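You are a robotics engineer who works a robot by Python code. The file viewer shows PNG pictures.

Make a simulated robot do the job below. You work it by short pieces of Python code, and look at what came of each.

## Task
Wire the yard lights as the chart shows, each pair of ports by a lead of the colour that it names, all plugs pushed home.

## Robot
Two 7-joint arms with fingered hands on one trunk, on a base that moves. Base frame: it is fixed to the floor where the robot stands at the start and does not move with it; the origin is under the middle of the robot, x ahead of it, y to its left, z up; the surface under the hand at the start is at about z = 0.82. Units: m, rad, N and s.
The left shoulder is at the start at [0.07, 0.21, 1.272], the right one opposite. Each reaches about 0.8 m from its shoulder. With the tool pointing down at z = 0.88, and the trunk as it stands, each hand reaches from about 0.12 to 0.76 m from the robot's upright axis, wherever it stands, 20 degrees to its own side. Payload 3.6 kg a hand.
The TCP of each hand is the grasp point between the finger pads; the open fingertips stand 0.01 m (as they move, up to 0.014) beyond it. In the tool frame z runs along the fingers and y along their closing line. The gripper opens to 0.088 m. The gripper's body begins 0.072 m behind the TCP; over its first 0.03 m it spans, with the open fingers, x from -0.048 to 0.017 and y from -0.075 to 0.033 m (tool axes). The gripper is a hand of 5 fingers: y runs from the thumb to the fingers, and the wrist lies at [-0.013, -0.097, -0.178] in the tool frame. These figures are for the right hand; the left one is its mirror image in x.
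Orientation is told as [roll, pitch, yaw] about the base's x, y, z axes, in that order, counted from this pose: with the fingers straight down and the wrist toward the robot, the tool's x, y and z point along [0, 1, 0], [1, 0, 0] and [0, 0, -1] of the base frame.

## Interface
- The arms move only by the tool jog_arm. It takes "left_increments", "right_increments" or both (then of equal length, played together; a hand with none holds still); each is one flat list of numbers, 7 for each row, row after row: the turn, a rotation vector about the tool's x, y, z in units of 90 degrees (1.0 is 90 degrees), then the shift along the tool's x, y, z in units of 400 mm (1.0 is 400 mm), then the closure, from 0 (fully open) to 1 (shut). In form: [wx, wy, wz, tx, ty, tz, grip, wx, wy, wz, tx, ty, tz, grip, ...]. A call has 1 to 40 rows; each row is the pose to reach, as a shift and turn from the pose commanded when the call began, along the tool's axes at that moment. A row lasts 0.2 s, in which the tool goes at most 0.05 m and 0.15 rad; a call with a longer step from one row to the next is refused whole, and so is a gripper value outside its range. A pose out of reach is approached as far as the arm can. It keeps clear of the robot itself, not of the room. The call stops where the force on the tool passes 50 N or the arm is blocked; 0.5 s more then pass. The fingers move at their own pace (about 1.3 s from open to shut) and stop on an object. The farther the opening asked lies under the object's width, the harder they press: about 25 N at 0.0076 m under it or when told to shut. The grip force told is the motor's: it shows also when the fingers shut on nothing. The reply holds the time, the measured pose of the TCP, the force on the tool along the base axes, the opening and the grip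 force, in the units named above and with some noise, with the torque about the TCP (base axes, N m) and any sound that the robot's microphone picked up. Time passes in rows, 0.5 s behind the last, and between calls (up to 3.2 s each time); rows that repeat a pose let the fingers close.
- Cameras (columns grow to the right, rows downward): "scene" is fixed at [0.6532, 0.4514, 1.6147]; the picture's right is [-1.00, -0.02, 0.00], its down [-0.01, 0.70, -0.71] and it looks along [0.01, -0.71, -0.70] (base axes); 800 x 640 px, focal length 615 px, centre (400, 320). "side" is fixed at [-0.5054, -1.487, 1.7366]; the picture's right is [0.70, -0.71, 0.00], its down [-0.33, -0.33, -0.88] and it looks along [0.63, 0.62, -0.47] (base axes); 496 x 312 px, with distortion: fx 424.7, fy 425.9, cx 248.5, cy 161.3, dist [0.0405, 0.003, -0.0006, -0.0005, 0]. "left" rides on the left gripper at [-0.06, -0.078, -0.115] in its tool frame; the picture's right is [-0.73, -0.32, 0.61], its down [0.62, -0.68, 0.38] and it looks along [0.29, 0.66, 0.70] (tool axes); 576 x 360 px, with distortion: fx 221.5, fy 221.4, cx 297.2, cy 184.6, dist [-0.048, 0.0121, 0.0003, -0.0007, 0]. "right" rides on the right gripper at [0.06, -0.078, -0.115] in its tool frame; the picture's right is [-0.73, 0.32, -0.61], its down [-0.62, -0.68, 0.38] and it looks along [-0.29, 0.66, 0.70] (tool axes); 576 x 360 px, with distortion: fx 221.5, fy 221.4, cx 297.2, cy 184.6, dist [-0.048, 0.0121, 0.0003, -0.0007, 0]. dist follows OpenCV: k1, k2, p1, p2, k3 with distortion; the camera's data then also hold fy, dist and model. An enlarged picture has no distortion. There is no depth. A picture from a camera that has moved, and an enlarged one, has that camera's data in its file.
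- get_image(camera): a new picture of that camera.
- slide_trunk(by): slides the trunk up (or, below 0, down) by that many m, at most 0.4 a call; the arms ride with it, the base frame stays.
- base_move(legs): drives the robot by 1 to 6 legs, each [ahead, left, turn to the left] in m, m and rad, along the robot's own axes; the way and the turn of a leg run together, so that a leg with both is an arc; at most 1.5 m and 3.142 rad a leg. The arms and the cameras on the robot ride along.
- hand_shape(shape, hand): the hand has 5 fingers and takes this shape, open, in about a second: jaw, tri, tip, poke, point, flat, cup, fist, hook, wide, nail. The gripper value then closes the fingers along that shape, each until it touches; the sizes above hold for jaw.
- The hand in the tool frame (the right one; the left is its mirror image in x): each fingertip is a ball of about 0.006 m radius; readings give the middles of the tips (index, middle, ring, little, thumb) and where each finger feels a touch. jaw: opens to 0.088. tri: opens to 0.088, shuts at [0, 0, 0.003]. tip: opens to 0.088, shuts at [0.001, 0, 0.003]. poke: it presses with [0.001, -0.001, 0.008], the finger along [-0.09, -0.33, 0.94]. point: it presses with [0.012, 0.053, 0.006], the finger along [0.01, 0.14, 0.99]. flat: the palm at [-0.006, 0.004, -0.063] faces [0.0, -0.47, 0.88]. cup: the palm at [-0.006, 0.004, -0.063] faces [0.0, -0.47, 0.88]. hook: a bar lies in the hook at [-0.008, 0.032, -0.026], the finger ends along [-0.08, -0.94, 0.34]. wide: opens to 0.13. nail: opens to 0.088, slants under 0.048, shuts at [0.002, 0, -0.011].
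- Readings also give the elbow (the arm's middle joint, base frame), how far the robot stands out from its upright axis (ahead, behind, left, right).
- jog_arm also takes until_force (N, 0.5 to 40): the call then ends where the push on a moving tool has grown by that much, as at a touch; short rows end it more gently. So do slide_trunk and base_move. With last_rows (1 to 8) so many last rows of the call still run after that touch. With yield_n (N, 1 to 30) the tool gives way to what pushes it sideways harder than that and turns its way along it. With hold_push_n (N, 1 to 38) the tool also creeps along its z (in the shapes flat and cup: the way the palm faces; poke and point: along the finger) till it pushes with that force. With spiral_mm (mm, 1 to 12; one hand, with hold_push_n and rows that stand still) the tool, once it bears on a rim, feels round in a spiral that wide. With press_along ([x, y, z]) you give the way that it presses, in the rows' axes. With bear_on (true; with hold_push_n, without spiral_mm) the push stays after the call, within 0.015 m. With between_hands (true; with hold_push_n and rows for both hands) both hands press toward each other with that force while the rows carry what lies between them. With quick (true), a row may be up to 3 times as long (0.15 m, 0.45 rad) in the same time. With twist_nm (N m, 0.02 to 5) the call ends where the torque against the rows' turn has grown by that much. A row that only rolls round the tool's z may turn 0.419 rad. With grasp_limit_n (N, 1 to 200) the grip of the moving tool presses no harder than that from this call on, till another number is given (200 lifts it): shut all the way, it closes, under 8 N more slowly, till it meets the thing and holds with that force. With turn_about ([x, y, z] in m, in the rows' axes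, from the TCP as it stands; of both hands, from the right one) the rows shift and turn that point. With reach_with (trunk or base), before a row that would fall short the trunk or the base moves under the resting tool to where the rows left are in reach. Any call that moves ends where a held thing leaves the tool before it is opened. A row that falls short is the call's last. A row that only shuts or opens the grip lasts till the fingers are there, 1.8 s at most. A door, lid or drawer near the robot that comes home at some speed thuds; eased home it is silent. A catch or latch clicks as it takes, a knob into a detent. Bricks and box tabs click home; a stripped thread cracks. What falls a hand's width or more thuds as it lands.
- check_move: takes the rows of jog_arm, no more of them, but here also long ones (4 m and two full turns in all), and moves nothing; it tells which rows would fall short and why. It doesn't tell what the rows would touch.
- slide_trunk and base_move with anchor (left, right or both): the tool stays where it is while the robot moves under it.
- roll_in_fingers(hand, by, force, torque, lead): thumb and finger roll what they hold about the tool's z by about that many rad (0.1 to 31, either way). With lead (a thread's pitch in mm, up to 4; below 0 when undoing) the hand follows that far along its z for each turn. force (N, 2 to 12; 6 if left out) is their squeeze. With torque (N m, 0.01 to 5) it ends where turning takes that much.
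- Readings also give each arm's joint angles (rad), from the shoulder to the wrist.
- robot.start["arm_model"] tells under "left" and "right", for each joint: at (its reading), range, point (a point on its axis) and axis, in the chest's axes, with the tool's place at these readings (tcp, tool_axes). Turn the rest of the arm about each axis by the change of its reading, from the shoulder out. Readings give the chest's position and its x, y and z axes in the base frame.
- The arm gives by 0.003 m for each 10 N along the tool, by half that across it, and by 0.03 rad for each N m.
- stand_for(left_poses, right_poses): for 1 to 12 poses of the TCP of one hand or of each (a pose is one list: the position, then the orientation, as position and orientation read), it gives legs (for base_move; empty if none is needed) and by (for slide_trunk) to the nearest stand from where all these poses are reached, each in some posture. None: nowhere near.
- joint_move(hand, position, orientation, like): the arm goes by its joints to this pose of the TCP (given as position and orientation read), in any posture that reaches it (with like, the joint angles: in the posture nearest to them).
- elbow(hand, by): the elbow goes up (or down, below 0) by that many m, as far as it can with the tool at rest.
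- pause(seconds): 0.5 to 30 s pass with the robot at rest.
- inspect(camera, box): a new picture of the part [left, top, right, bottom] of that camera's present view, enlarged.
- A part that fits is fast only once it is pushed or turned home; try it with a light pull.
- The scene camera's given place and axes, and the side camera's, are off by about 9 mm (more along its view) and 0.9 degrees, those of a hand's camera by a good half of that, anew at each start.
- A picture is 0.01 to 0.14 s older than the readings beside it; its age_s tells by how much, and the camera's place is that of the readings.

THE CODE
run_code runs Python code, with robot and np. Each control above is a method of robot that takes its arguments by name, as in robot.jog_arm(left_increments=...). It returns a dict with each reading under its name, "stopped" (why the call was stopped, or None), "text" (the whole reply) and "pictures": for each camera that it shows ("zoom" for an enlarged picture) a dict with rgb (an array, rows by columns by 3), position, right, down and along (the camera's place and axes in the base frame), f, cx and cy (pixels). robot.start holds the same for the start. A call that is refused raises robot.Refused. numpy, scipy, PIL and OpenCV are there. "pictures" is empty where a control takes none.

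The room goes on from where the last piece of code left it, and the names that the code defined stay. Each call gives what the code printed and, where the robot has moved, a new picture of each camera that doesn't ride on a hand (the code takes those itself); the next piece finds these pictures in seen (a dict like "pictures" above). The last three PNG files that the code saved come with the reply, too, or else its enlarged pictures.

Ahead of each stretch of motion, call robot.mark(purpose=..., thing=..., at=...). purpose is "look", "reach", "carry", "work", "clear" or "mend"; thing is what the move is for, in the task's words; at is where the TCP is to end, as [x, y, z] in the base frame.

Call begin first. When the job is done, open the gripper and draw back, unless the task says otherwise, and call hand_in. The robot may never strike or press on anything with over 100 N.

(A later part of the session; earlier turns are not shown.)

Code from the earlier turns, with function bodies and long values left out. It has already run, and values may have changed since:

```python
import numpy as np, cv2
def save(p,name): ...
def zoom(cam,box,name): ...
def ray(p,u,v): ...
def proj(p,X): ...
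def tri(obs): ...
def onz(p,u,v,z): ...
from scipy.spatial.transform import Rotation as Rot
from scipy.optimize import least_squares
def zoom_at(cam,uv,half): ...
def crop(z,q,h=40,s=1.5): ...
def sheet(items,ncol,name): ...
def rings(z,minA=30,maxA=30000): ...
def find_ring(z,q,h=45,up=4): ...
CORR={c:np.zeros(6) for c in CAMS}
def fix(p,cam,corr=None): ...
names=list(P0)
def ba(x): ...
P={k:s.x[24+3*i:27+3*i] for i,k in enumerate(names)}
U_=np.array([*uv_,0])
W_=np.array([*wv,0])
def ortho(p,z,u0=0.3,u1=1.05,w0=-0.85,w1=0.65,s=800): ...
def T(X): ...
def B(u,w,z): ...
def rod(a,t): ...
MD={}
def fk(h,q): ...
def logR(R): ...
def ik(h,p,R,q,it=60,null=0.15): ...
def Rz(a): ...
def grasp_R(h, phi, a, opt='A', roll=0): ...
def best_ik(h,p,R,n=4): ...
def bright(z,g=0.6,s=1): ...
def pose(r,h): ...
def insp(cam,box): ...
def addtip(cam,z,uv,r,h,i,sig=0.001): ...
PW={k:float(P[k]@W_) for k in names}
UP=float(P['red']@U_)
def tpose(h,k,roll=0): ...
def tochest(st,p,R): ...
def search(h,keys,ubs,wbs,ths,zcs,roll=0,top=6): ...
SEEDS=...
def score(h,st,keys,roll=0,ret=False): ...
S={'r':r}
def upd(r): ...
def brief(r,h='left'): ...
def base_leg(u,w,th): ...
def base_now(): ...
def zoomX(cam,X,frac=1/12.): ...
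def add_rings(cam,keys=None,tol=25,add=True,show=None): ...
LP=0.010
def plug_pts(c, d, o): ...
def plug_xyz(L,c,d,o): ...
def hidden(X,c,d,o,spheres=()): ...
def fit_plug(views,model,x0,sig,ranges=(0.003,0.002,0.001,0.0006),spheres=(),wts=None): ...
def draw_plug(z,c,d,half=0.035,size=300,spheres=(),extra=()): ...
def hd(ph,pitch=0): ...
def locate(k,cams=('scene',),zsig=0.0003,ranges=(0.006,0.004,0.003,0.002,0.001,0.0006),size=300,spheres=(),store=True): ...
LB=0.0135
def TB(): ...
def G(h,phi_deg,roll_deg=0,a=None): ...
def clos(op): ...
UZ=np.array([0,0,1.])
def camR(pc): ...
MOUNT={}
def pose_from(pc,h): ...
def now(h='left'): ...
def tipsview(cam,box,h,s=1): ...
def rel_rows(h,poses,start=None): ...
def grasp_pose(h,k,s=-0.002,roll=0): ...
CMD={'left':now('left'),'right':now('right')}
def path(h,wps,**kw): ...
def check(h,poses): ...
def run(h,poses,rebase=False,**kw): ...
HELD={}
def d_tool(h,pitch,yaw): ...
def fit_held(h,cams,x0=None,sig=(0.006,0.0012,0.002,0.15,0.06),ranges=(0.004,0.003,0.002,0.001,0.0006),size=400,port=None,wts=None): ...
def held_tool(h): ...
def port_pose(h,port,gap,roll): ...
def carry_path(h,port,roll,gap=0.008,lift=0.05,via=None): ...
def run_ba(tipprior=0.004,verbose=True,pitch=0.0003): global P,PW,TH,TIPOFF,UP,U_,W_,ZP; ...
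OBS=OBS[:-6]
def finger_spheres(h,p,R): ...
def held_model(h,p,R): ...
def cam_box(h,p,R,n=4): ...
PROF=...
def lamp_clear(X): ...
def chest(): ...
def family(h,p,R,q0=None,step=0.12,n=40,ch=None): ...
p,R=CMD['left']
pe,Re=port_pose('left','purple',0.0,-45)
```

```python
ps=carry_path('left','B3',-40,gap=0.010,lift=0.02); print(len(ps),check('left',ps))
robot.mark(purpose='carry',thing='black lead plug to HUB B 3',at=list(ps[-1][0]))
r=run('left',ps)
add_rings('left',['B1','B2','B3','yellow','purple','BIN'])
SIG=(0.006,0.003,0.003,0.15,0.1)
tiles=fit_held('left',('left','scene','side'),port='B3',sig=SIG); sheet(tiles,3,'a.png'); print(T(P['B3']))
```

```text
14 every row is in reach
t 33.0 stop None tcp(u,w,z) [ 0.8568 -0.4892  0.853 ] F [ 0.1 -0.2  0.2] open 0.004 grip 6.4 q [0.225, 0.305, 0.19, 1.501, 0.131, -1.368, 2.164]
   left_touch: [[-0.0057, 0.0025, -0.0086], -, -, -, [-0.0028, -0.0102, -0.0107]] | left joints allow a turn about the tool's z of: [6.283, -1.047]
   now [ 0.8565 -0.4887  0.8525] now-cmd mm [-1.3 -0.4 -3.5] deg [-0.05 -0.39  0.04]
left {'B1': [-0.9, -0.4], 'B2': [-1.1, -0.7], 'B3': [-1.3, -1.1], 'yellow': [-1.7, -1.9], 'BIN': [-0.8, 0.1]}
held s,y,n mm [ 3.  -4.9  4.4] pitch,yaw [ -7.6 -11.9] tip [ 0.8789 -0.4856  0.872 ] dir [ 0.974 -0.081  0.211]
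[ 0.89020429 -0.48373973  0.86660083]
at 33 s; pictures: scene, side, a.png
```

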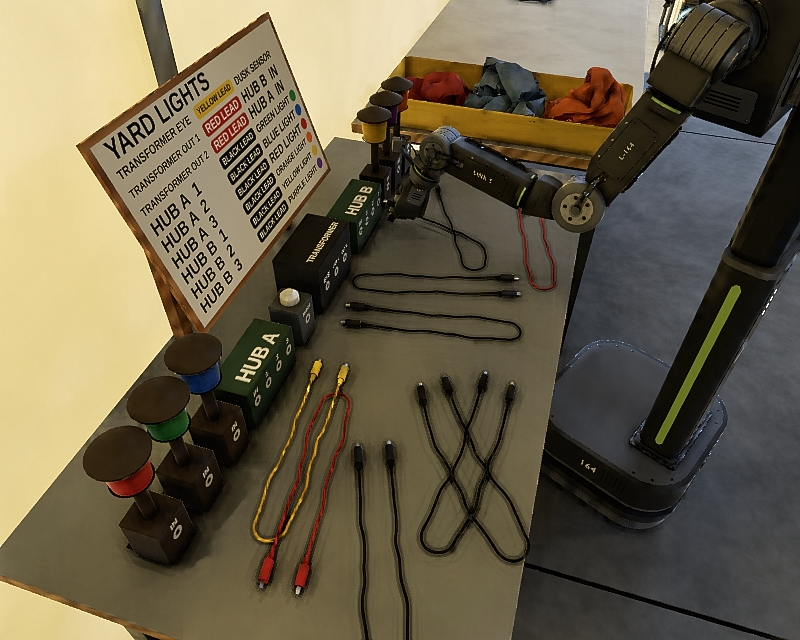

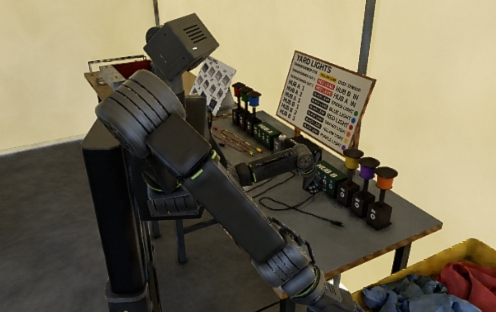

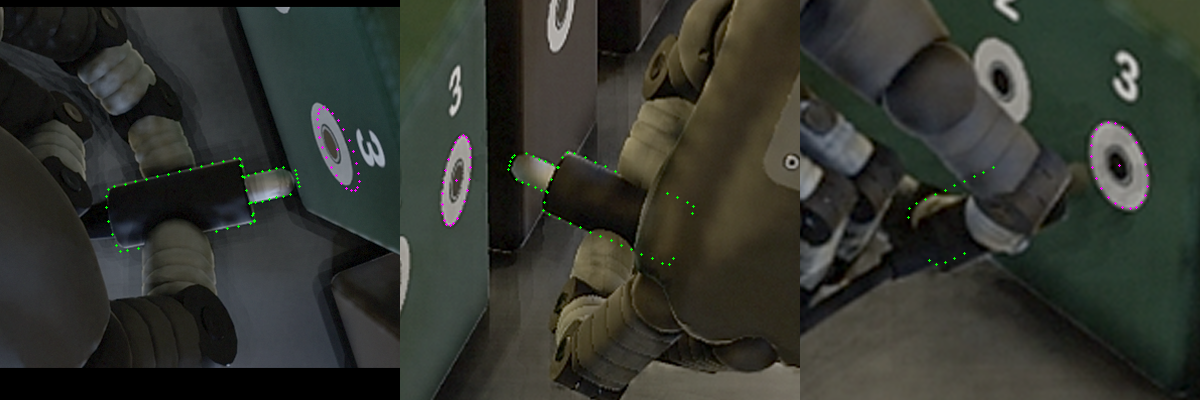

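```python
OBS=OBS[:-5]
print(r['left_fingertips'])
def align_pose(h,port,gap):
    # smallest turn of the commanded pose that lays the held plug on the port's axis
    c,d=held_tool(h); R=CMD[h][1]; v=np.cross(R@d,U_); s=np.linalg.norm(v)
    if s>1e-9: R=rod(v/s,np.arcsin(s))@R
    return P[port]-gap*U_-R@(c+(LB+LP)*d),R
pe,Re=align_pose('left','B3',0.006)
ps=path('left',[(pe,Re)],vp=0.01,vr=0.1); ps+=[ps[-1]]*2; print(len(ps),check('left',ps))
r=run('left',ps); print(r['left_fingertips'])
add_rings('left',['B1','B2','B3','yellow','purple','BIN'])
tiles=fit_held('left',('left','scene'),port='B3',sig=SIG,size=500); sheet(tiles,2,'a.png'); print(T(P['B3']))
```

```text
[[-0.0057, 0.0064, -0.0084], [0.0073, -0.0022, -0.0489], [0.0205, -0.0035, -0.0549], [0.0309, -0.0052, -0.0608], [-0.0014, -0.0136, -0.0113]]
6 every row is in reach
t 34.4 stop None tcp(u,w,z) [ 0.8572 -0.4897  0.851 ] F [ 0.3  0.9 -0.1] open 0.0044 grip 6.3 q [0.421, 0.719, -0.396, 1.354, 0.625, -1.414, 2.602]
   left_mean force: [-0.19, -0.18, -0.39] | left_touch: [[-0.0029, 0.0018, -0.0101], -, -, -, [-0.003, -0.01, -0.0106]] | right_mean force: [-0.33, -0.22, 0.06] | left joints allow a turn about the tool's z of: [1.92, -0.873]
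   now [ 0.8569 -0.4885  0.8503] now-cmd mm [-1.6  0.3 -2. ] deg [ 0.24 -0.32 -0.11]
[[-0.0031, 0.0049, -0.0092], [0.0073, -0.0022, -0.0489], [0.0205, -0.0035, -0.0549], [0.0309, -0.0052, -0.0608], [-0.0026, -0.0138, -0.0121]]
left {'B1': [-0.8, -0.5], 'B2': [-1.0, -0.9], 'B3': [-1.1, -1.3], 'yellow': [-1.4, -2.1], 'BIN': [-0.7, -0.1]}
held s,y,n mm [ 3.  -5.1  4.1] pitch,yaw [-7. -0.] tip [ 0.8819 -0.4798  0.861 ] dir [ 0.979  0.152 -0.133]
[ 0.89020429 -0.48373973  0.86660083]
at 34 s; pictures: scene, side, a.png
```

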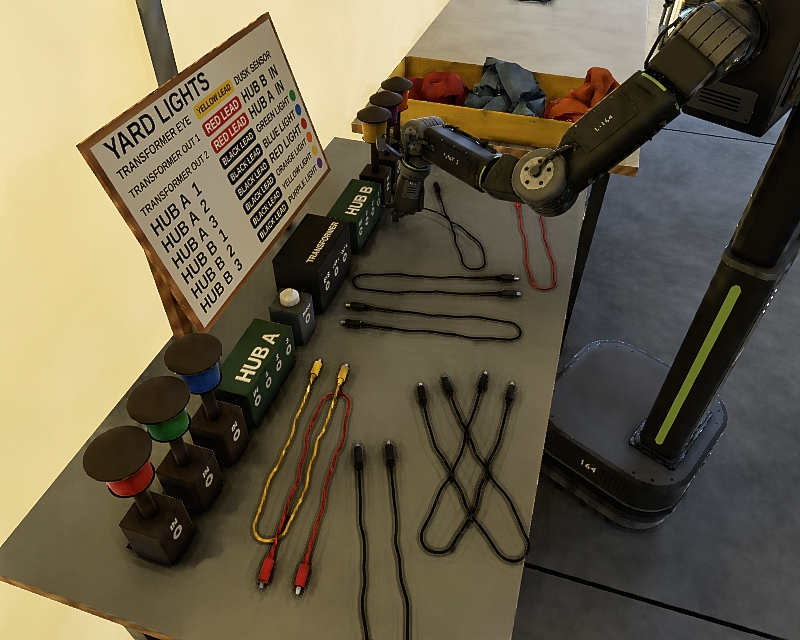

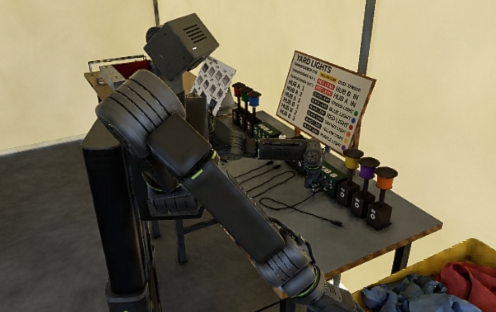

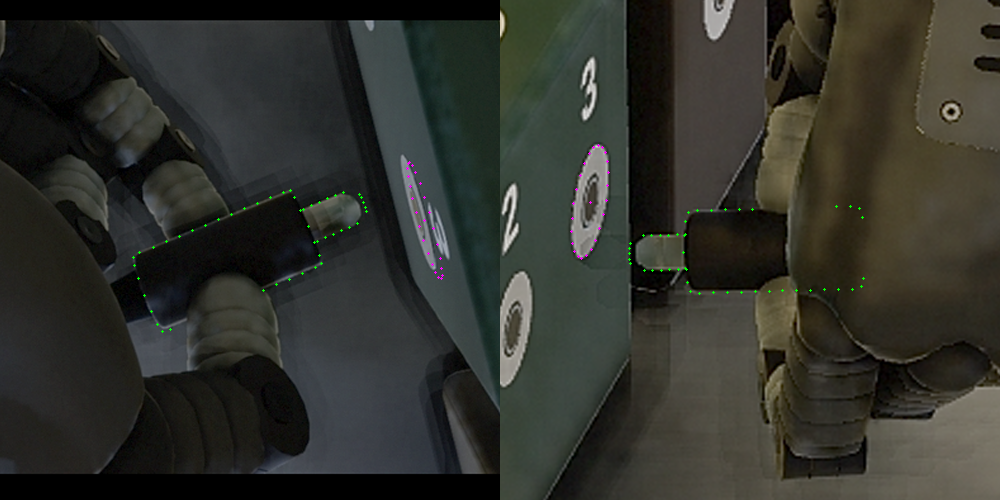

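```python
DL={'left':np.zeros(3),'right':np.zeros(3)}   # local offset: true hand place = given + DL, in the ports' frame
def local_fix(h,port):
    n0=len(OBS); near=[k for k in names if abs(PW[k]-PW[port])<0.13]
    import io,contextlib
    with contextlib.redirect_stdout(io.StringIO()): add_rings(h,near,tol=8)
    ob=OBS[n0:]; del OBS[n0:]
    if not ob: print('no rings; keep',DL[h]); return
    d0=DL[h].copy()
    def f(dl):
        res=[(dl-d0)/0.002]
        for k,cam,z,uv in ob:
            q=fix(z,cam); d=(P[k]-q['position'])@q['along']; res.append((proj(q,P[k]-dl)-uv)*d/z['f']/(0.0002+0.004*abs(PW[k]-PW[port])))
        return np.concatenate(res)
    s=least_squares(f,d0,x_scale=0.001,loss='soft_l1'); DL[h]=s.x; print('rings',[o[0] for o in ob],'DL mm',(T(s.x)*1000).round(1),'res',np.abs(s.fun[3:]).max().round(1))
def fit_held(h,cams,x0=None,sig=SIG,ranges=(0.005,0.004,0.003,0.002,0.001,0.0006),size=450,port=None,wts=None):
    if port: local_fix(h,port)
    p,R=now(h); p=p+DL[h]; m=held_model(h,p,R); x0=np.array(HELD[h] if x0 is None else x0,float); c,d=m(x0)
    views=[]
    for cm in cams:
        v=fix(zoomX(cm,c+0.014*d,frac=1/6. if cm==h else 1/12.),cm)
        if cm==h: v['position']=v['position']+DL[h]
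        views.append(v)
    sp=finger_spheres(h,p,R)
    x=fit_plug(views[:1],m,x0,sig,ranges[:3],sp)
    x=fit_plug(views,m,x,sig,ranges[1:],sp,wts); c,d=m(x); HELD[h]=x; tip=c+(LB+LP)*d
    print('held s,y,n mm',(x[:3]*1000).round(1),'pitch,yaw',np.degrees(x[3:]).round(1),'tip',T(tip).round(4) if not port else ('rel mm',(T(tip-P[port])*1000).round(1)),'dir',T(d).round(3))
    ex=[]
    if port:
        an=np.linspace(0,2*np.pi,24,endpoint=False); ex=[P[port]+0.009*(np.cos(an)[:,None]*W_+np.sin(an)[:,None]*UZ),P[port]]
    return [draw_plug(v,c,d,half=0.04,size=size,spheres=sp,extra=ex) for v in views]
def align_pose(h,port,gap,frac=1.0):
    # commanded pose that lays the held plug on the port's axis, keeping the present gap between command and hand
    pn,Rn=now(h); pc,Rc=CMD[h]; c,d=held_tool(h); v=np.cross(Rn@d,U_); s=np.linalg.norm(v)
    dR=rod(v/s,frac*np.arcsin(s)) if s>1e-9 else np.eye(3)
    pt=P[port]-gap*U_-dR@Rn@(c+(LB+LP)*d)-DL[h]
    return pc+(pt-pn),dR@Rc
tiles=fit_held('left',('left','scene'),port='B3')
pe,Re=align_pose('left','B3',0.005)
ps=path('left',[(pe,Re)],vp=0.006,vr=0.06); ps+=[ps[-1]]*2; print(len(ps),check('left',ps))
r=run('left',ps); print(r['left_fingertips'])
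tiles+=fit_held('left',('left','scene'),port='B3'); sheet(tiles,2,'a.png')
```

```text
rings ['BIN', 'B1', 'B2', 'B3', 'yellow'] DL mm [ 0.6 -1.3  1.3] res 0.2
held s,y,n mm [ 2.9 -4.   2.5] pitch,yaw [-5.2  0.6] tip ('rel mm', array([-8.3,  2.1, -7. ])) dir [ 0.977  0.14  -0.163]
7 every row is in reach
t 35.9 stop None tcp(u,w,z) [ 0.8624 -0.4871  0.8548] F [-0.2 -0.3 -0.3] open 0.0044 grip 6.3 q [0.346, 0.812, -0.454, 1.443, 0.616, -1.199, 2.58]
   left_mean force: [-0.05, -0.55, -0.22] | left_touch: [[-0.003, 0.0021, -0.0091], -, -, -, [-0.0032, -0.01, -0.0105]] | right_mean force: [-0.22, 0.17, 0.24] | left joints allow a turn about the tool's z of: [1.571, -1.396]
   now [ 0.8616 -0.4888  0.8542] now-cmd mm [-1.  -1.3 -1.1] deg [ 0.   -0.12  0.  ]
[[-0.0026, 0.0052, -0.0108], [0.0073, -0.0022, -0.0489], [0.0205, -0.0035, -0.0549], [0.0309, -0.0052, -0.0608], [-0.0031, -0.014, -0.0106]]
rings ['BIN', 'B1', 'B2', 'B3', 'yellow'] DL mm [0.8 0.1 0.4] res 0.3
held s,y,n mm [ 3.7 -3.8  1.9] pitch,yaw [-7.2 -0.3] tip ('rel mm', array([-3.4, -0.1,  0.3])) dir [0.999 0.012 0.032]
at 36 s; pictures: scene, side, a.png
```

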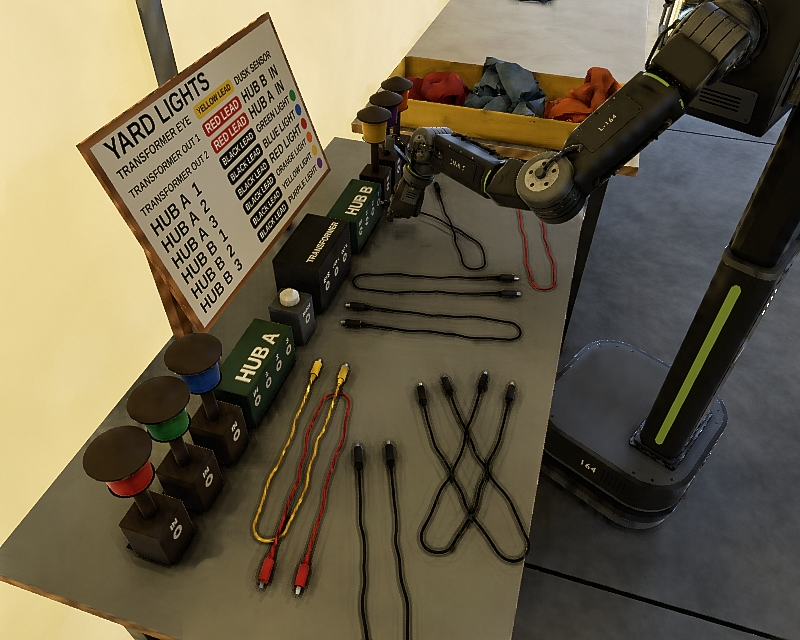

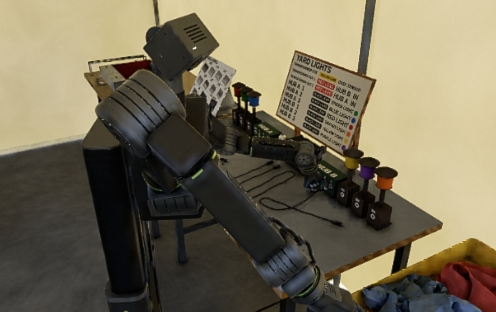

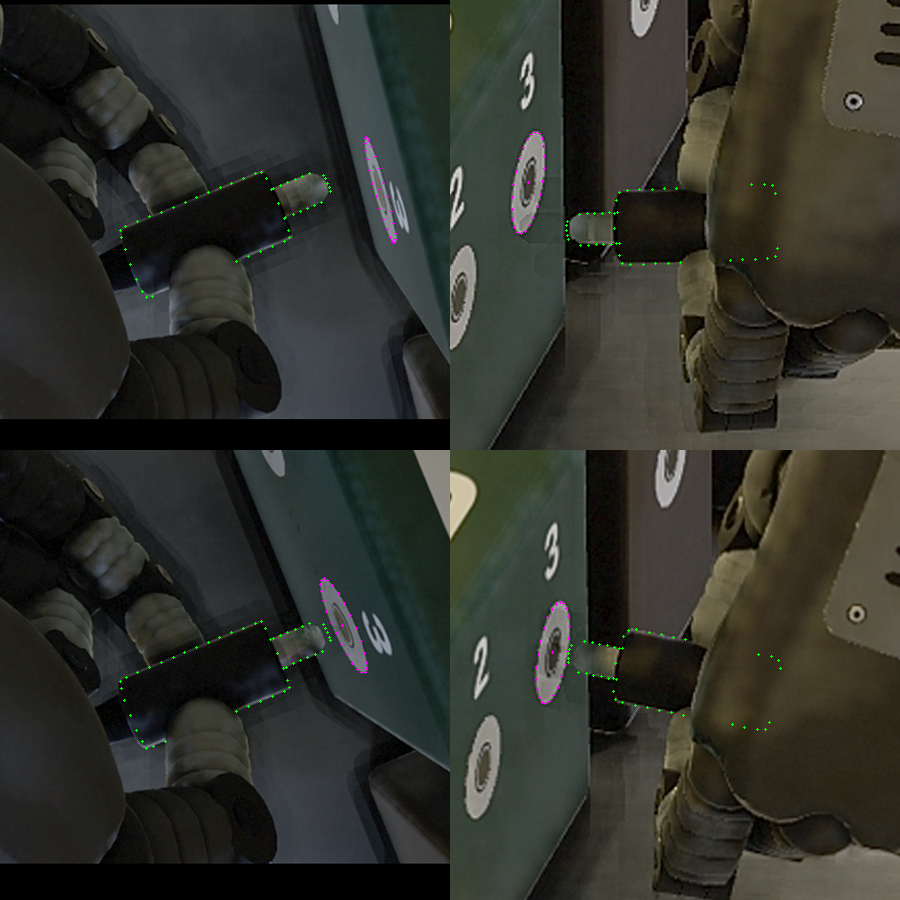

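```python
p,R=CMD['left']
robot.mark(purpose='work',thing='push the black plug into HUB B 3',at=list(p+0.014*U_))
r=run('left',[(p+d*U_,R,1.0) for d in (0.002,0.004,0.006,0.008,0.010,0.012,0.0135,0.015,0.016,0.016)],until_force=8); print(r['left_fingertips'])
tiles=fit_held('left',('left','scene'),port='B3'); sheet(tiles,2,'a.png')
```

```text
t 38.3 stop stopped in row 9 (left hand): the force on the tool changed by as much as was asked; the commanded pose now lies on the row's line, as far along as the tool got tcp(u,w,z) [ 0.8728 -0.4852  0.8531] F [-4.7  1.2 -2. ] open 0.0044 grip 14.0 q [0.379, 0.796, -0.456, 1.389, 0.62, -1.19, 2.546]
   left_touch: [[-0.0034, 0.0029, -0.0099], -, -, -, [-0.0008, -0.0097, -0.0122]] | left joints allow a turn about the tool's z of: [1.571, -1.571] | stopped in row 9 (left hand): the force on the tool changed by as much as was asked; the commanded pose now lies on the row's line, as far along as the tool got
   now [ 0.8731 -0.485   0.8534] now-cmd mm [-5.5  2.5 -1.9] deg [-0.08 -0.17  0.17]
[[-0.0041, 0.005, -0.0102], [0.0073, -0.0022, -0.0489], [0.0205, -0.0035, -0.0549], [0.0309, -0.0052, -0.0608], [-0.0011, -0.0126, -0.0124]]
rings ['BIN', 'B1', 'B2', 'yellow'] DL mm [-0.4 -1.9  0.9] res 0.2
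held s,y,n mm [ 0.9 -4.   2.7] pitch,yaw [ 0.3 -1.9] tip ('rel mm', array([ 4.1, -0.4, -1.3])) dir [ 0.995 -0.09  -0.051]
at 38 s; pictures: scene, side, a.png
```

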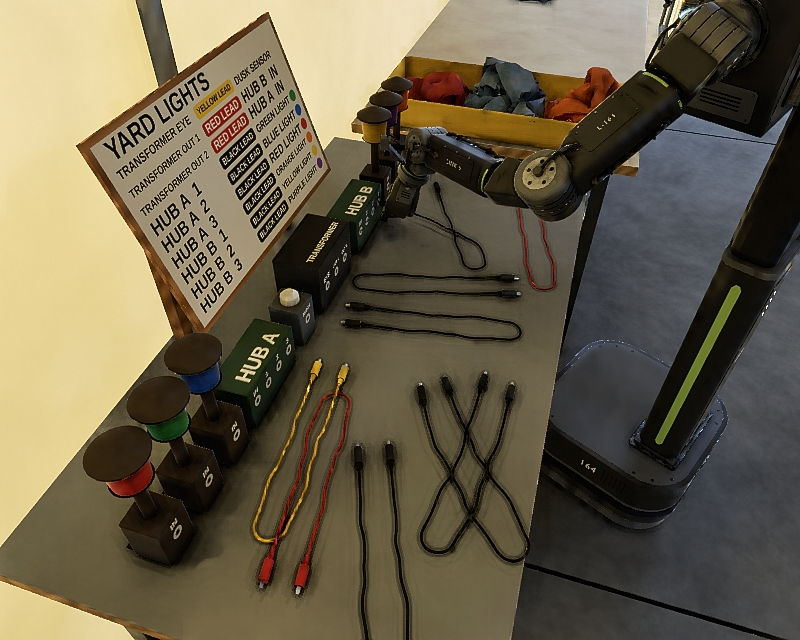

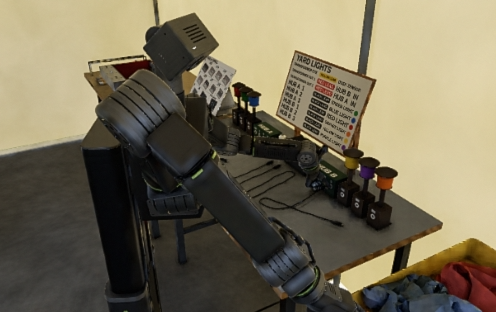

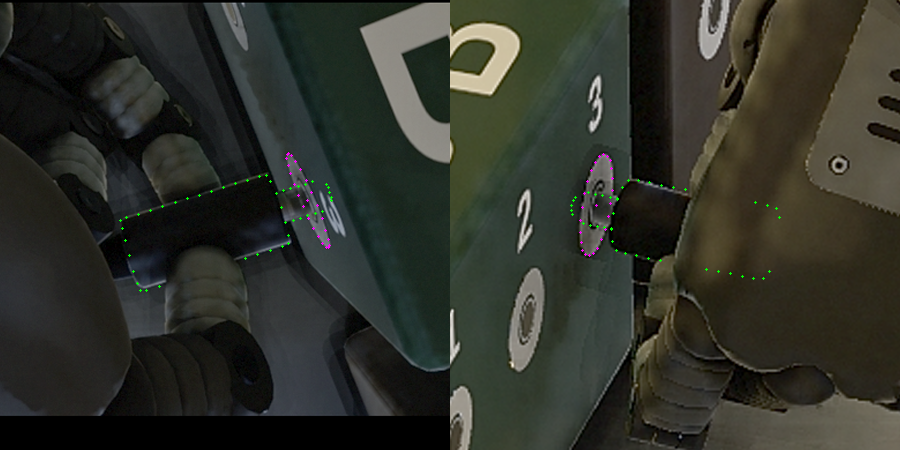

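```python
def look(cam,X,half=0.022,size=600,g=0.5):
    z=fix(zoomX(cam,X),cam); ppm=z['f']/((X-z['position'])@z['along']); s=size/(2*half*ppm); q0=proj(z,X)
    return cv2.warpAffine(bright(z,g),np.array([[s,0,size/2-q0[0]*s],[0,s,size/2-q0[1]*s]]),(size,size),flags=cv2.INTER_CUBIC)
sheet([look('left',P['B3']-0.008*U_),look('scene',P['B3']-0.008*U_)],2,'a.png'); print(r['text'])
```

```text
t: 38.3
left_position: [0.7039, -0.7083, 0.8531]
left_orientation: [-0.488, 0.693, 1.283]
left_wrist_force: [-4.2, 2.5, -2.0]
left_moment: [-0.03, -0.01, 0.05]
left_opening: 0.0044
left_grip_force: 14.0
left_shape: nail
left_fingertips: [[-0.0041, 0.005, -0.0102], [0.0073, -0.0022, -0.0489], [0.0205, -0.0035, -0.0549], [0.0309, -0.0052, -0.0608], [-0.0011, -0.0126, -0.0124]]
left_touch: [[-0.0034, 0.0029, -0.0099], -, -, -, [-0.0008, -0.0097, -0.0122]]
left_joint angles: [0.379, 0.796, -0.456, 1.389, 0.62, -1.19, 2.546]
left_elbow: [0.4232, -0.4516, 1.0732]
right_position: [-0.0279, -1.2133, 1.1226]
right_orientation: [0.002, 0.002, -0.721]
right_wrist_force: [0.5, -0.2, -0.7]
right_moment: [-0.02, -0.01, 0.01]
right_opening: 0.0874
right_grip_force: 0.0
right_shape: jaw
right_fingertips: [[0.0048, 0.0491, 0.002], [-0.0091, 0.0507, 0.0032], [-0.0225, 0.0509, -0.0005], [-0.036, 0.0485, -0.0162], [-0.0001, -0.0503, 0.0012]]
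right_joint angles: [0.129, 2.543, -0.853, 2.251, 0.384, 0.133, 1.766]
right_elbow: [-0.2126, -0.989, 1.5147]
left joints allow a turn about the tool's z of: [1.571, -1.571]
trunk travel left (down, up): [-0.807, 0.133]
robot x, y, heading: [0.0115, -0.6461, -0.719]
stands out: [0.573, 0.267, 0.495, 0.507]
chest position: [0.0106, -0.6485, 1.2713]
chest axes: [[0.7507, -0.6606, -0.0012], [0.6606, 0.7507, -0.0001], [0.0009, -0.0007, 1.0]]
stopped in row 9 (left hand): the force on the tool changed by as much as was asked; the commanded pose now lies on the row's line, as far along as the tool got
at 38 s; pictures: a.png
```

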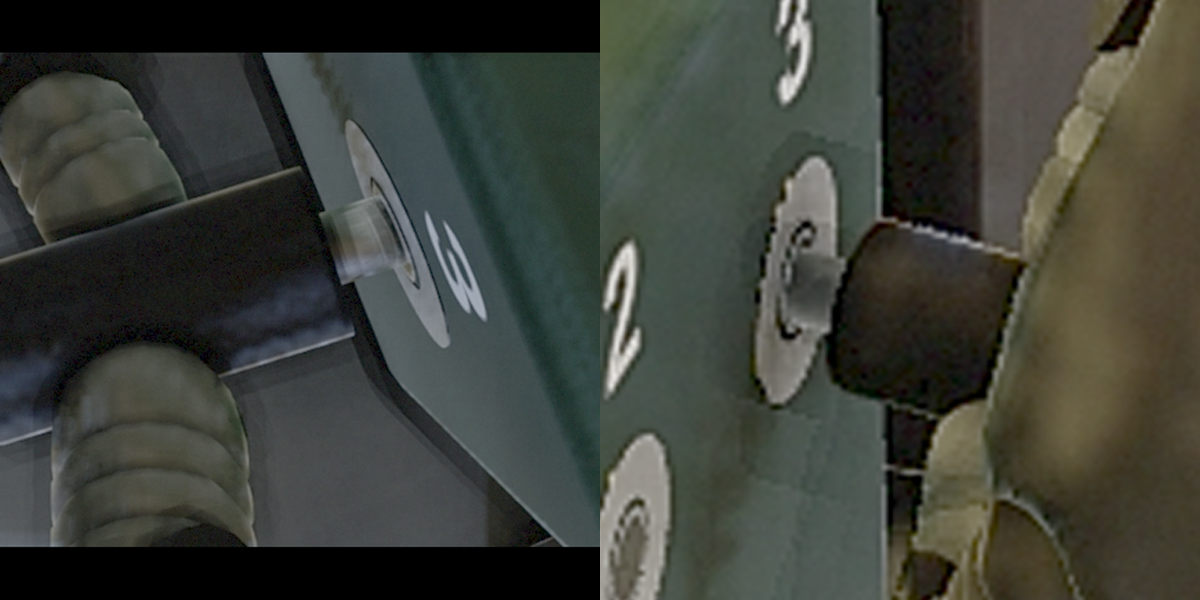

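```python
p,R=CMD['left']; q=p-0.001*W_-0.0008*UZ
r=run('left',[(q+d*U_,R,1.0) for d in (0.0005,0.002,0.0035,0.005,0.0065,0.008,0.009,0.010,0.010)],until_force=10,grasp_limit_n=25); print(r['left_fingertips'])
tiles=fit_held('left',('left','scene'),port='B3'); sheet(tiles,2,'b.png')
sheet([look('left',P['B3']-0.008*U_),look('scene',P['B3']-0.008*U_)],2,'a.png')
```

```text
t 40.2 stop stopped in row 7 (left hand): the force on the tool changed by as much as was asked; the commanded pose now lies on the row's line, as far along as the tool got tcp(u,w,z) [ 0.8743 -0.4874  0.8511] F [-8.1  2.7 -0.6] open 0.0031 grip 24.2 q [0.387, 0.785, -0.456, 1.375, 0.613, -1.189, 2.539]
   left_touch: [[-0.0029, 0.0031, -0.0102], -, -, -, [-0.0008, -0.0105, -0.0115]] | left joints allow a turn about the tool's z of: [1.571, -1.396] | stopped in row 7 (left hand): the force on the tool changed by as much as was asked; the commanded pose now lies on the row's line, as far along as the tool got
   now [ 0.874  -0.4877  0.8534] now-cmd mm [-9.1 -1.7  0.8] deg [ 0.05 -0.03 -0.06]
[[-0.0035, 0.0049, -0.01], [0.0073, -0.0022, -0.0489], [0.0205, -0.0035, -0.0549], [0.0305, -0.0037, -0.0595], [-0.0002, -0.0132, -0.0114]]
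rings ['BIN', 'B1', 'B2', 'yellow'] DL mm [ 0.4 -0.6  0.2] res 0.1
held s,y,n mm [ 0.  -4.   3.4] pitch,yaw [15.2  8.3] tip ('rel mm', array([ 3.4, -1.8, -8.6])) dir [ 0.928 -0.112 -0.355]
at 40 s; pictures: scene, side, b.png, a.png
```

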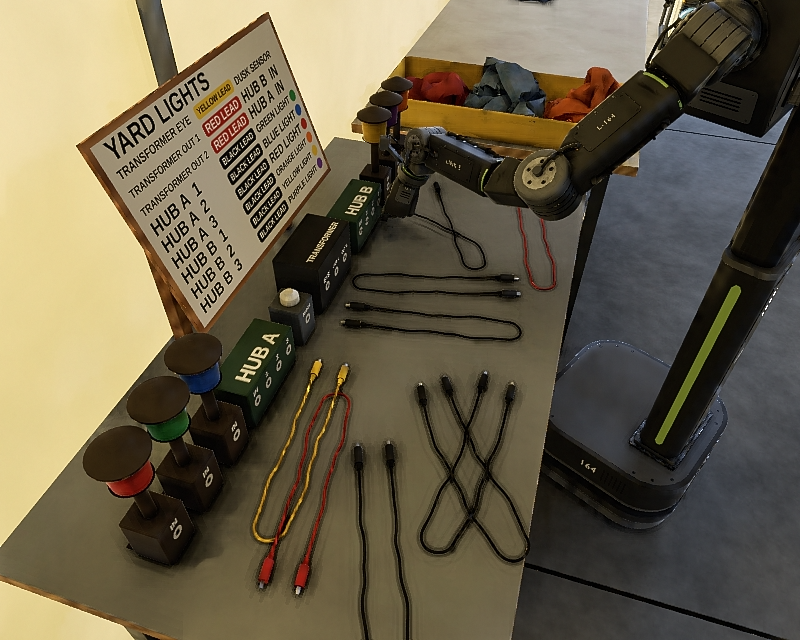

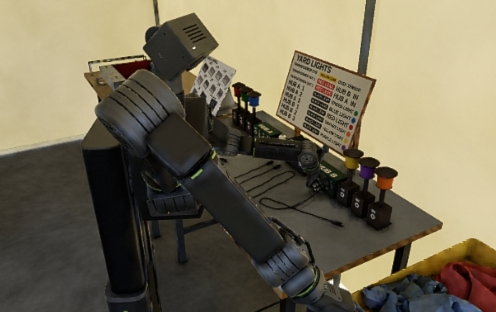

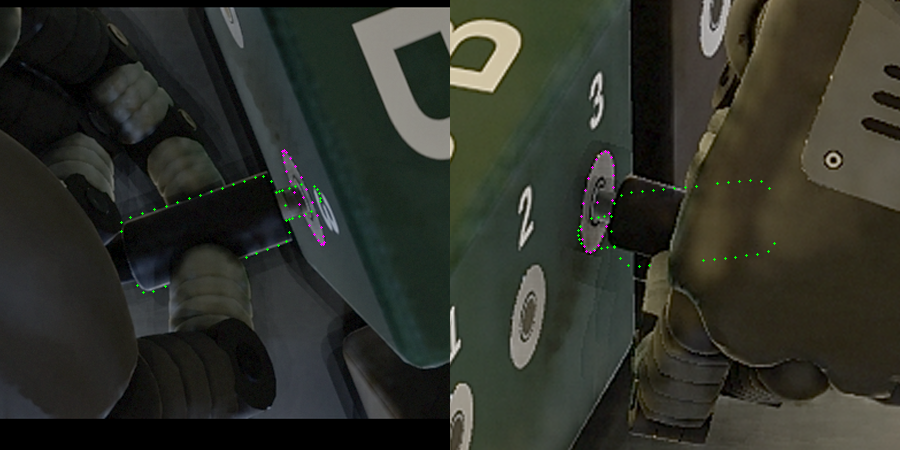

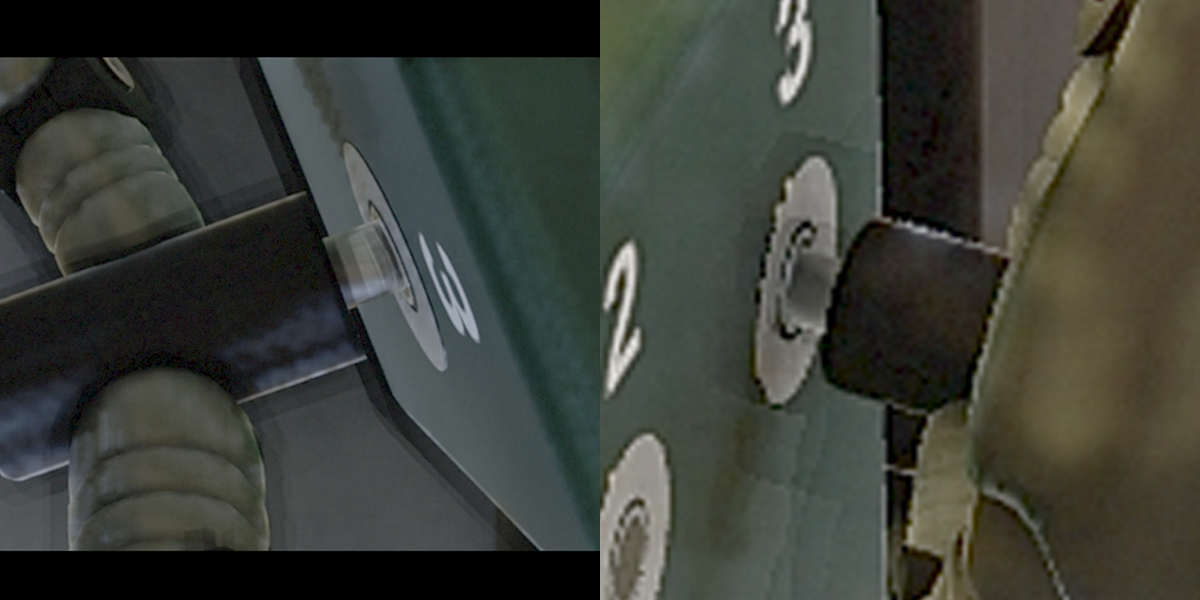

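```python
_hidden=hidden
def hidden(X,c,d,o,spheres=()):
    return _hidden(X,c,d,o,spheres)|((X@U_>UP-0.0005)&(X[:,2]<0.9))
def hand_spheres(h,p,R):
    sp=finger_spheres(h,p,R); s=1 if h=='left' else -1
    for c,r_ in [((-0.004,0.02,-0.065),0.014),((-0.004,0.028,-0.045),0.009),((-0.004,0.008,-0.08),0.016),((0.0,-0.01,-0.095),0.02),((0.012,0.018,-0.068),0.014),((0.012,0.0,-0.085),0.018),((0.008,0.02,-0.04),0.009)]:
        sp.append((p+R@(np.array(c)*[s,1,1]),r_))
    return sp
def fit_port(h,port,x0=(-0.005,0,0,0,0),cams=None,size=600,half=0.022,ranges=(0.0015,0.001,0.0006,0.0004),sig=(0.004,0.001,0.001,0.08,0.08),fixl=True):
    # plug against the port: gap of the body's front, side and height of the axis at the face, yaw, pitch
    if fixl: local_fix(h,port)
    p,R=now(h); p=p+DL[h]; views=[]
    def m(x):
        d=hd(x[3],x[4]); f=P[port]+x[1]*W_+x[2]*UZ; return f+(x[0]-LB)*d,d
    c,d=m(x0)
    for cm in cams or (h,'scene'):
        v=fix(zoomX(cm,c+0.008*d,frac=1/8. if cm==h else 1/12.),cm)
        if cm==h: v['position']=v['position']+DL[h]
        views.append(v)
    sp=hand_spheres(h,p,R); x=fit_plug(views,m,x0,sig,ranges,sp); c,d=m(x)
    print('gap,w,z mm',(x[:3]*1000).round(2),'yaw,pitch',np.degrees(x[3:]).round(1),'body centre rel mm',(T(c-P[port])*1000).round(1))
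    an=np.linspace(0,2*np.pi,24,endpoint=False); ex=[P[port]+rr_*(np.cos(an)[:,None]*W_+np.sin(an)[:,None]*UZ) for rr_ in (0.009,0.004)]
    return x,[draw_plug(v,c,d,half=half,size=size,spheres=sp,extra=ex) for v in views]
x,tiles=fit_port('left','B3',x0=(-0.005,0.0005,0,-0.06,0)); sheet(tiles,2,'a.png')
sheet([look('left',P['B2'],half=0.012),look('scene',P['B2'],half=0.012),look('side',P['yellow'],half=0.012),look('scene',P['red'],half=0.012)],2,'b.png')
```

```text
rings ['BIN', 'B1', 'B2', 'yellow'] DL mm [ 0.4 -0.5  0.2] res 0.1
gap,w,z mm [-4.43  0.04  0.09] yaw,pitch [-1.5  6.2] body centre rel mm [-17.8   0.5  -1.9]
at 40 s; pictures: a.png, b.png
```

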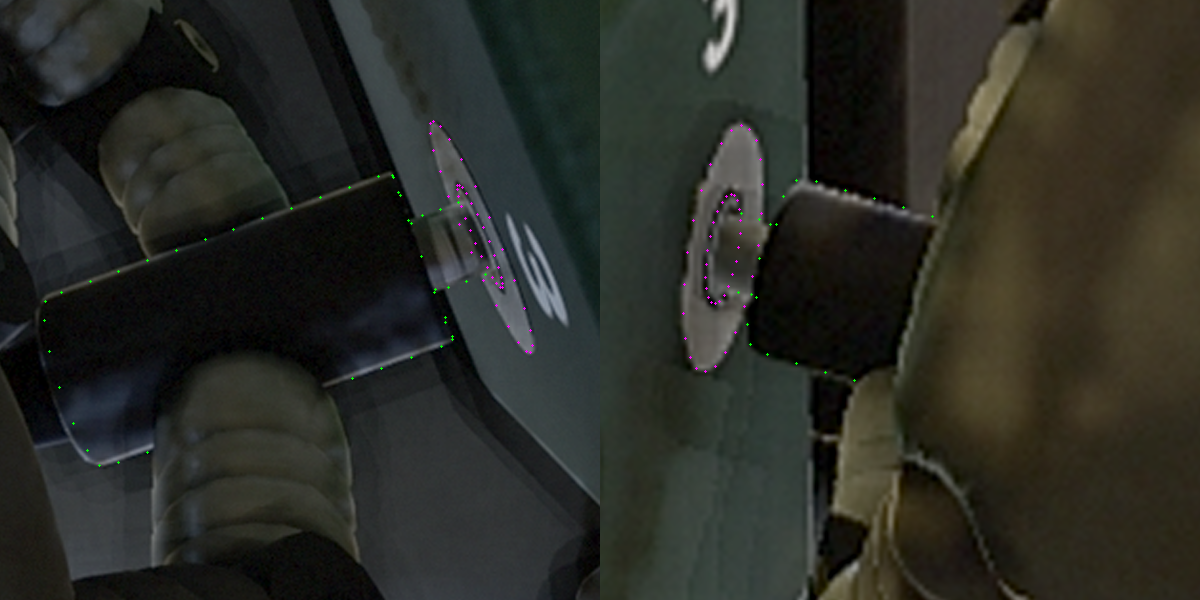

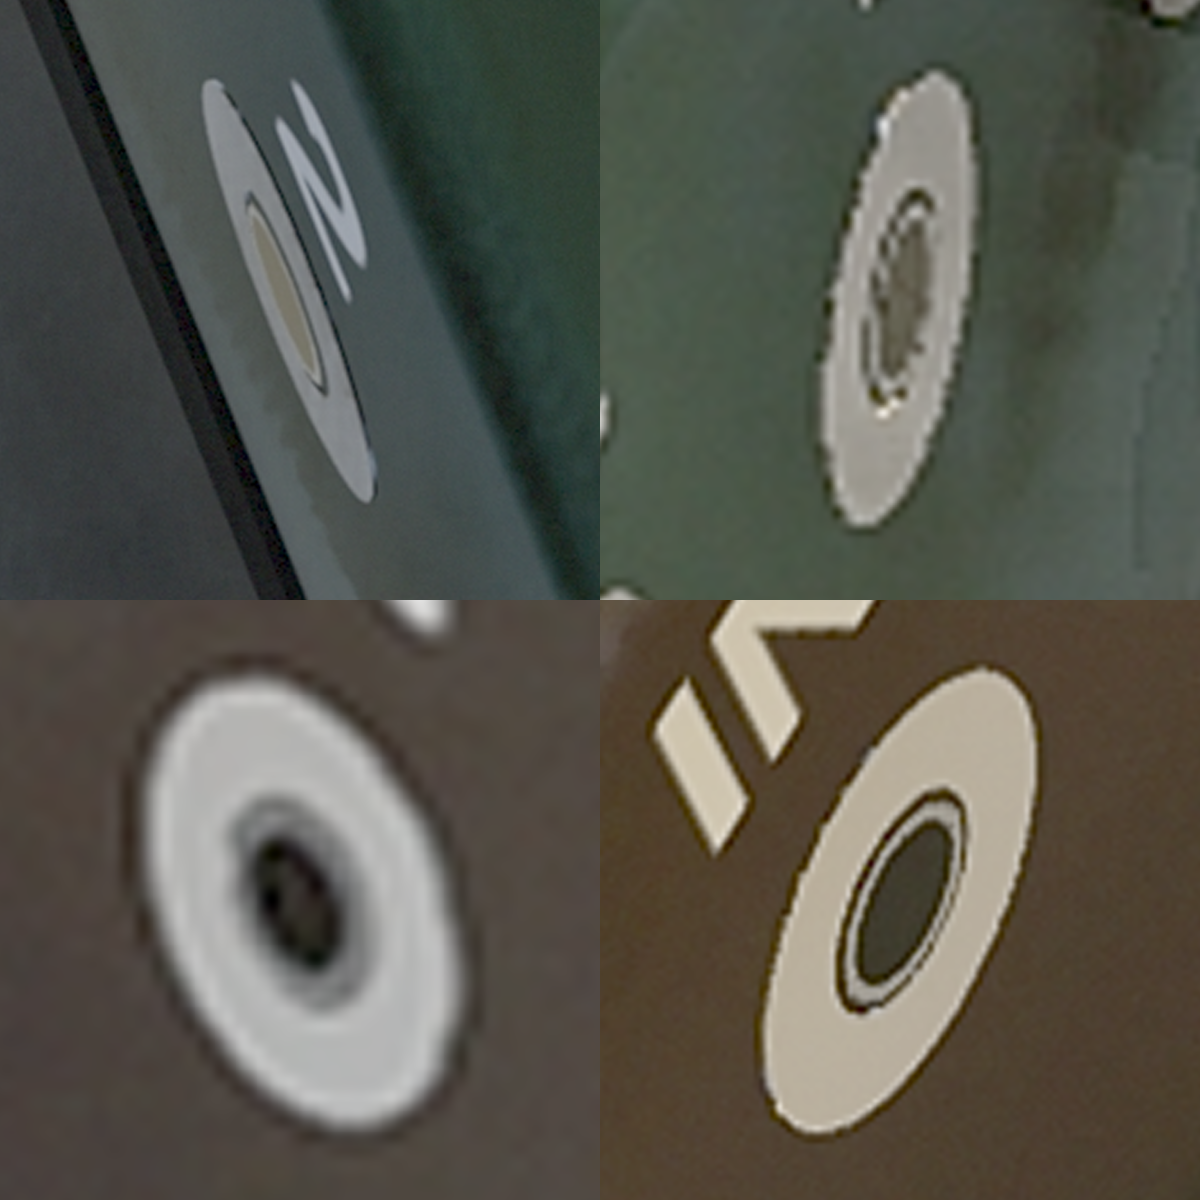

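```python
def press(h,poses,n,**kw):
    R=CMD[h][1]
    return run(h,poses,rebase=True,hold_push_n=n,press_along=[float(v) for v in R.T@U_],**kw)
p,R=CMD['left']
r=press('left',[(p+dz*UZ,R,1.0) for dz in (0.0007,0.0014,0.002,0.0023,0.0023,0.0023,0.0023)],10); print(r['left_fingertips'])
x,tiles=fit_port('left','B3',x0=(-0.003,0.0,0,0,0.03),ranges=(0.003,0.002,0.001,0.0006,0.0004)); sheet(tiles,2,'a.png')
```

```text
t 41.9 stop None tcp(u,w,z) [ 0.8744 -0.488   0.8552] F [-9.2  1.6 -2.9] open 0.0033 grip 25.0 q [0.391, 0.787, -0.454, 1.379, 0.616, -1.197, 2.538]
   left_mean force: [-9.02, 5.14, -3.13] | left_touch: [[-0.003, 0.0022, -0.0103], -, -, -, [-0.0015, -0.0095, -0.0124]] | right_mean force: [-0.03, 0.1, -0.39] | left joints allow a turn about the tool's z of: [1.571, -1.396]
   now [ 0.8744 -0.4877  0.8557] now-cmd mm [ 0.4 -0.  -0. ] deg [0.01 0.05 0.02]
[[-0.0035, 0.0049, -0.01], [0.0073, -0.0022, -0.0489], [0.0205, -0.0035, -0.0549], [0.0305, -0.0037, -0.0595], [-0.002, -0.0129, -0.0121]]
rings ['BIN', 'B1', 'B2', 'yellow'] DL mm [-0.1 -0.9  0.7] res 0.1
gap,w,z mm [-4.31  0.06  0.4 ] yaw,pitch [-0.5 -3. ] body centre rel mm [-17.8   0.2   1.3]
at 42 s; pictures: scene, side, a.png
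```

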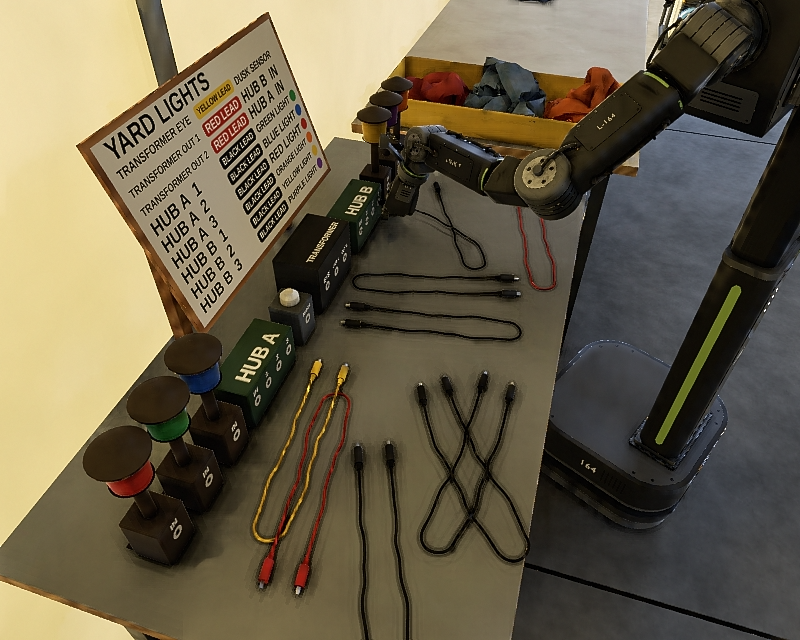

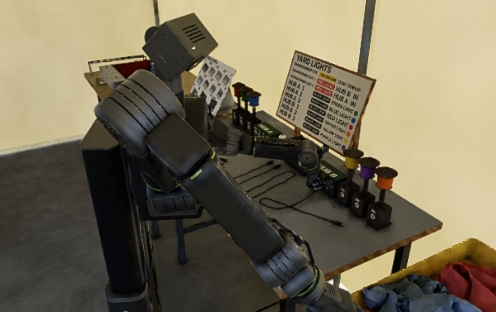

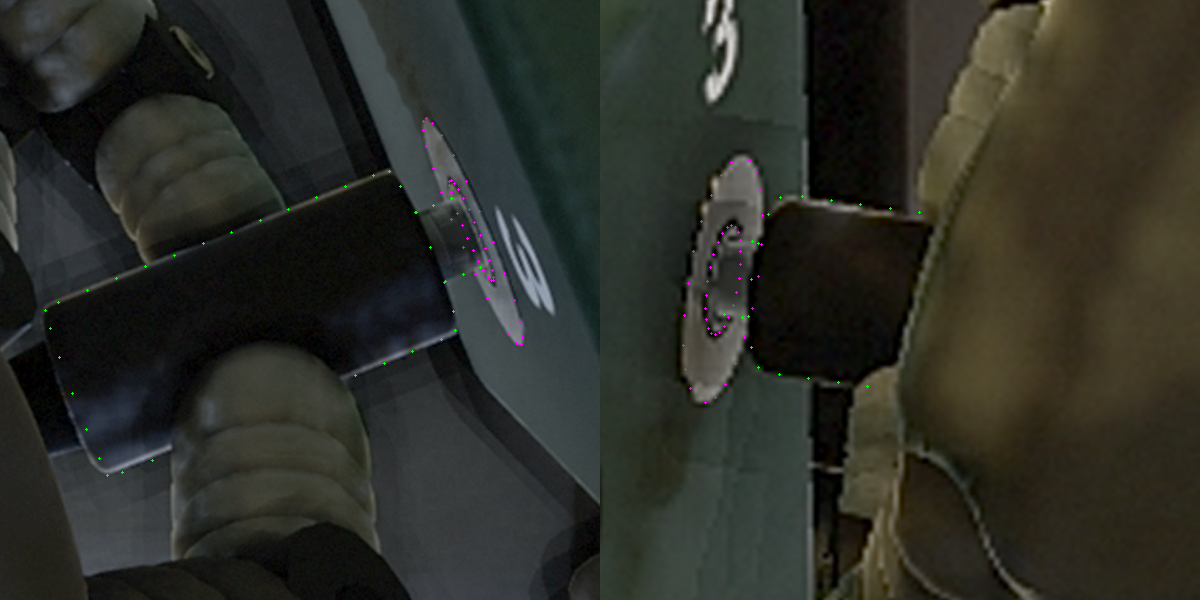

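```python
p,R=CMD['left']
r=press('left',[(p+dz*UZ+0.0004*W_,R,1.0) for dz in (-0.0006,-0.0011,-0.0011,-0.0011,-0.0011,-0.0011,-0.0011)],22); print(r['left_fingertips'])
x,tiles=fit_port('left','B3',x0=(-0.002,0.0,0,0,0.0),ranges=(0.003,0.002,0.001,0.0006,0.0004)); sheet(tiles,2,'a.png')
```

```text
t 43.5 stop None tcp(u,w,z) [ 0.8809 -0.4879  0.8536] F [-16.8   1.5  -3.5] open 0.0033 grip 25.1 q [0.414, 0.771, -0.457, 1.34, 0.616, -1.189, 2.517]
   left_mean force: [-11.64, 4.72, -1.95] | left_touch: [[-0.0032, 0.0037, -0.0095], -, -, -, [-0.0006, -0.0099, -0.0125]] | right_mean force: [0.24, -0.14, -0.03] | left joints allow a turn about the tool's z of: [2.967, -1.396] | heard: snap
   now [ 0.8805 -0.4878  0.8546] now-cmd mm [ 6.1 -0.5  0. ] deg [-0.01 -0.02 -0.01]
[[-0.0035, 0.0049, -0.01], [0.0073, -0.0022, -0.0489], [0.0205, -0.0035, -0.0549], [0.0305, -0.0037, -0.0595], [-0.0009, -0.0131, -0.0118]]
rings ['BIN', 'B1', 'B2', 'yellow'] DL mm [-1.1 -1.1  1. ] res 0.1
gap,w,z mm [-0.49  0.02  0.19] yaw,pitch [0.6 0.6] body centre rel mm [-14.   -0.1   0. ]
at 43 s; pictures: scene, side, a.png
```

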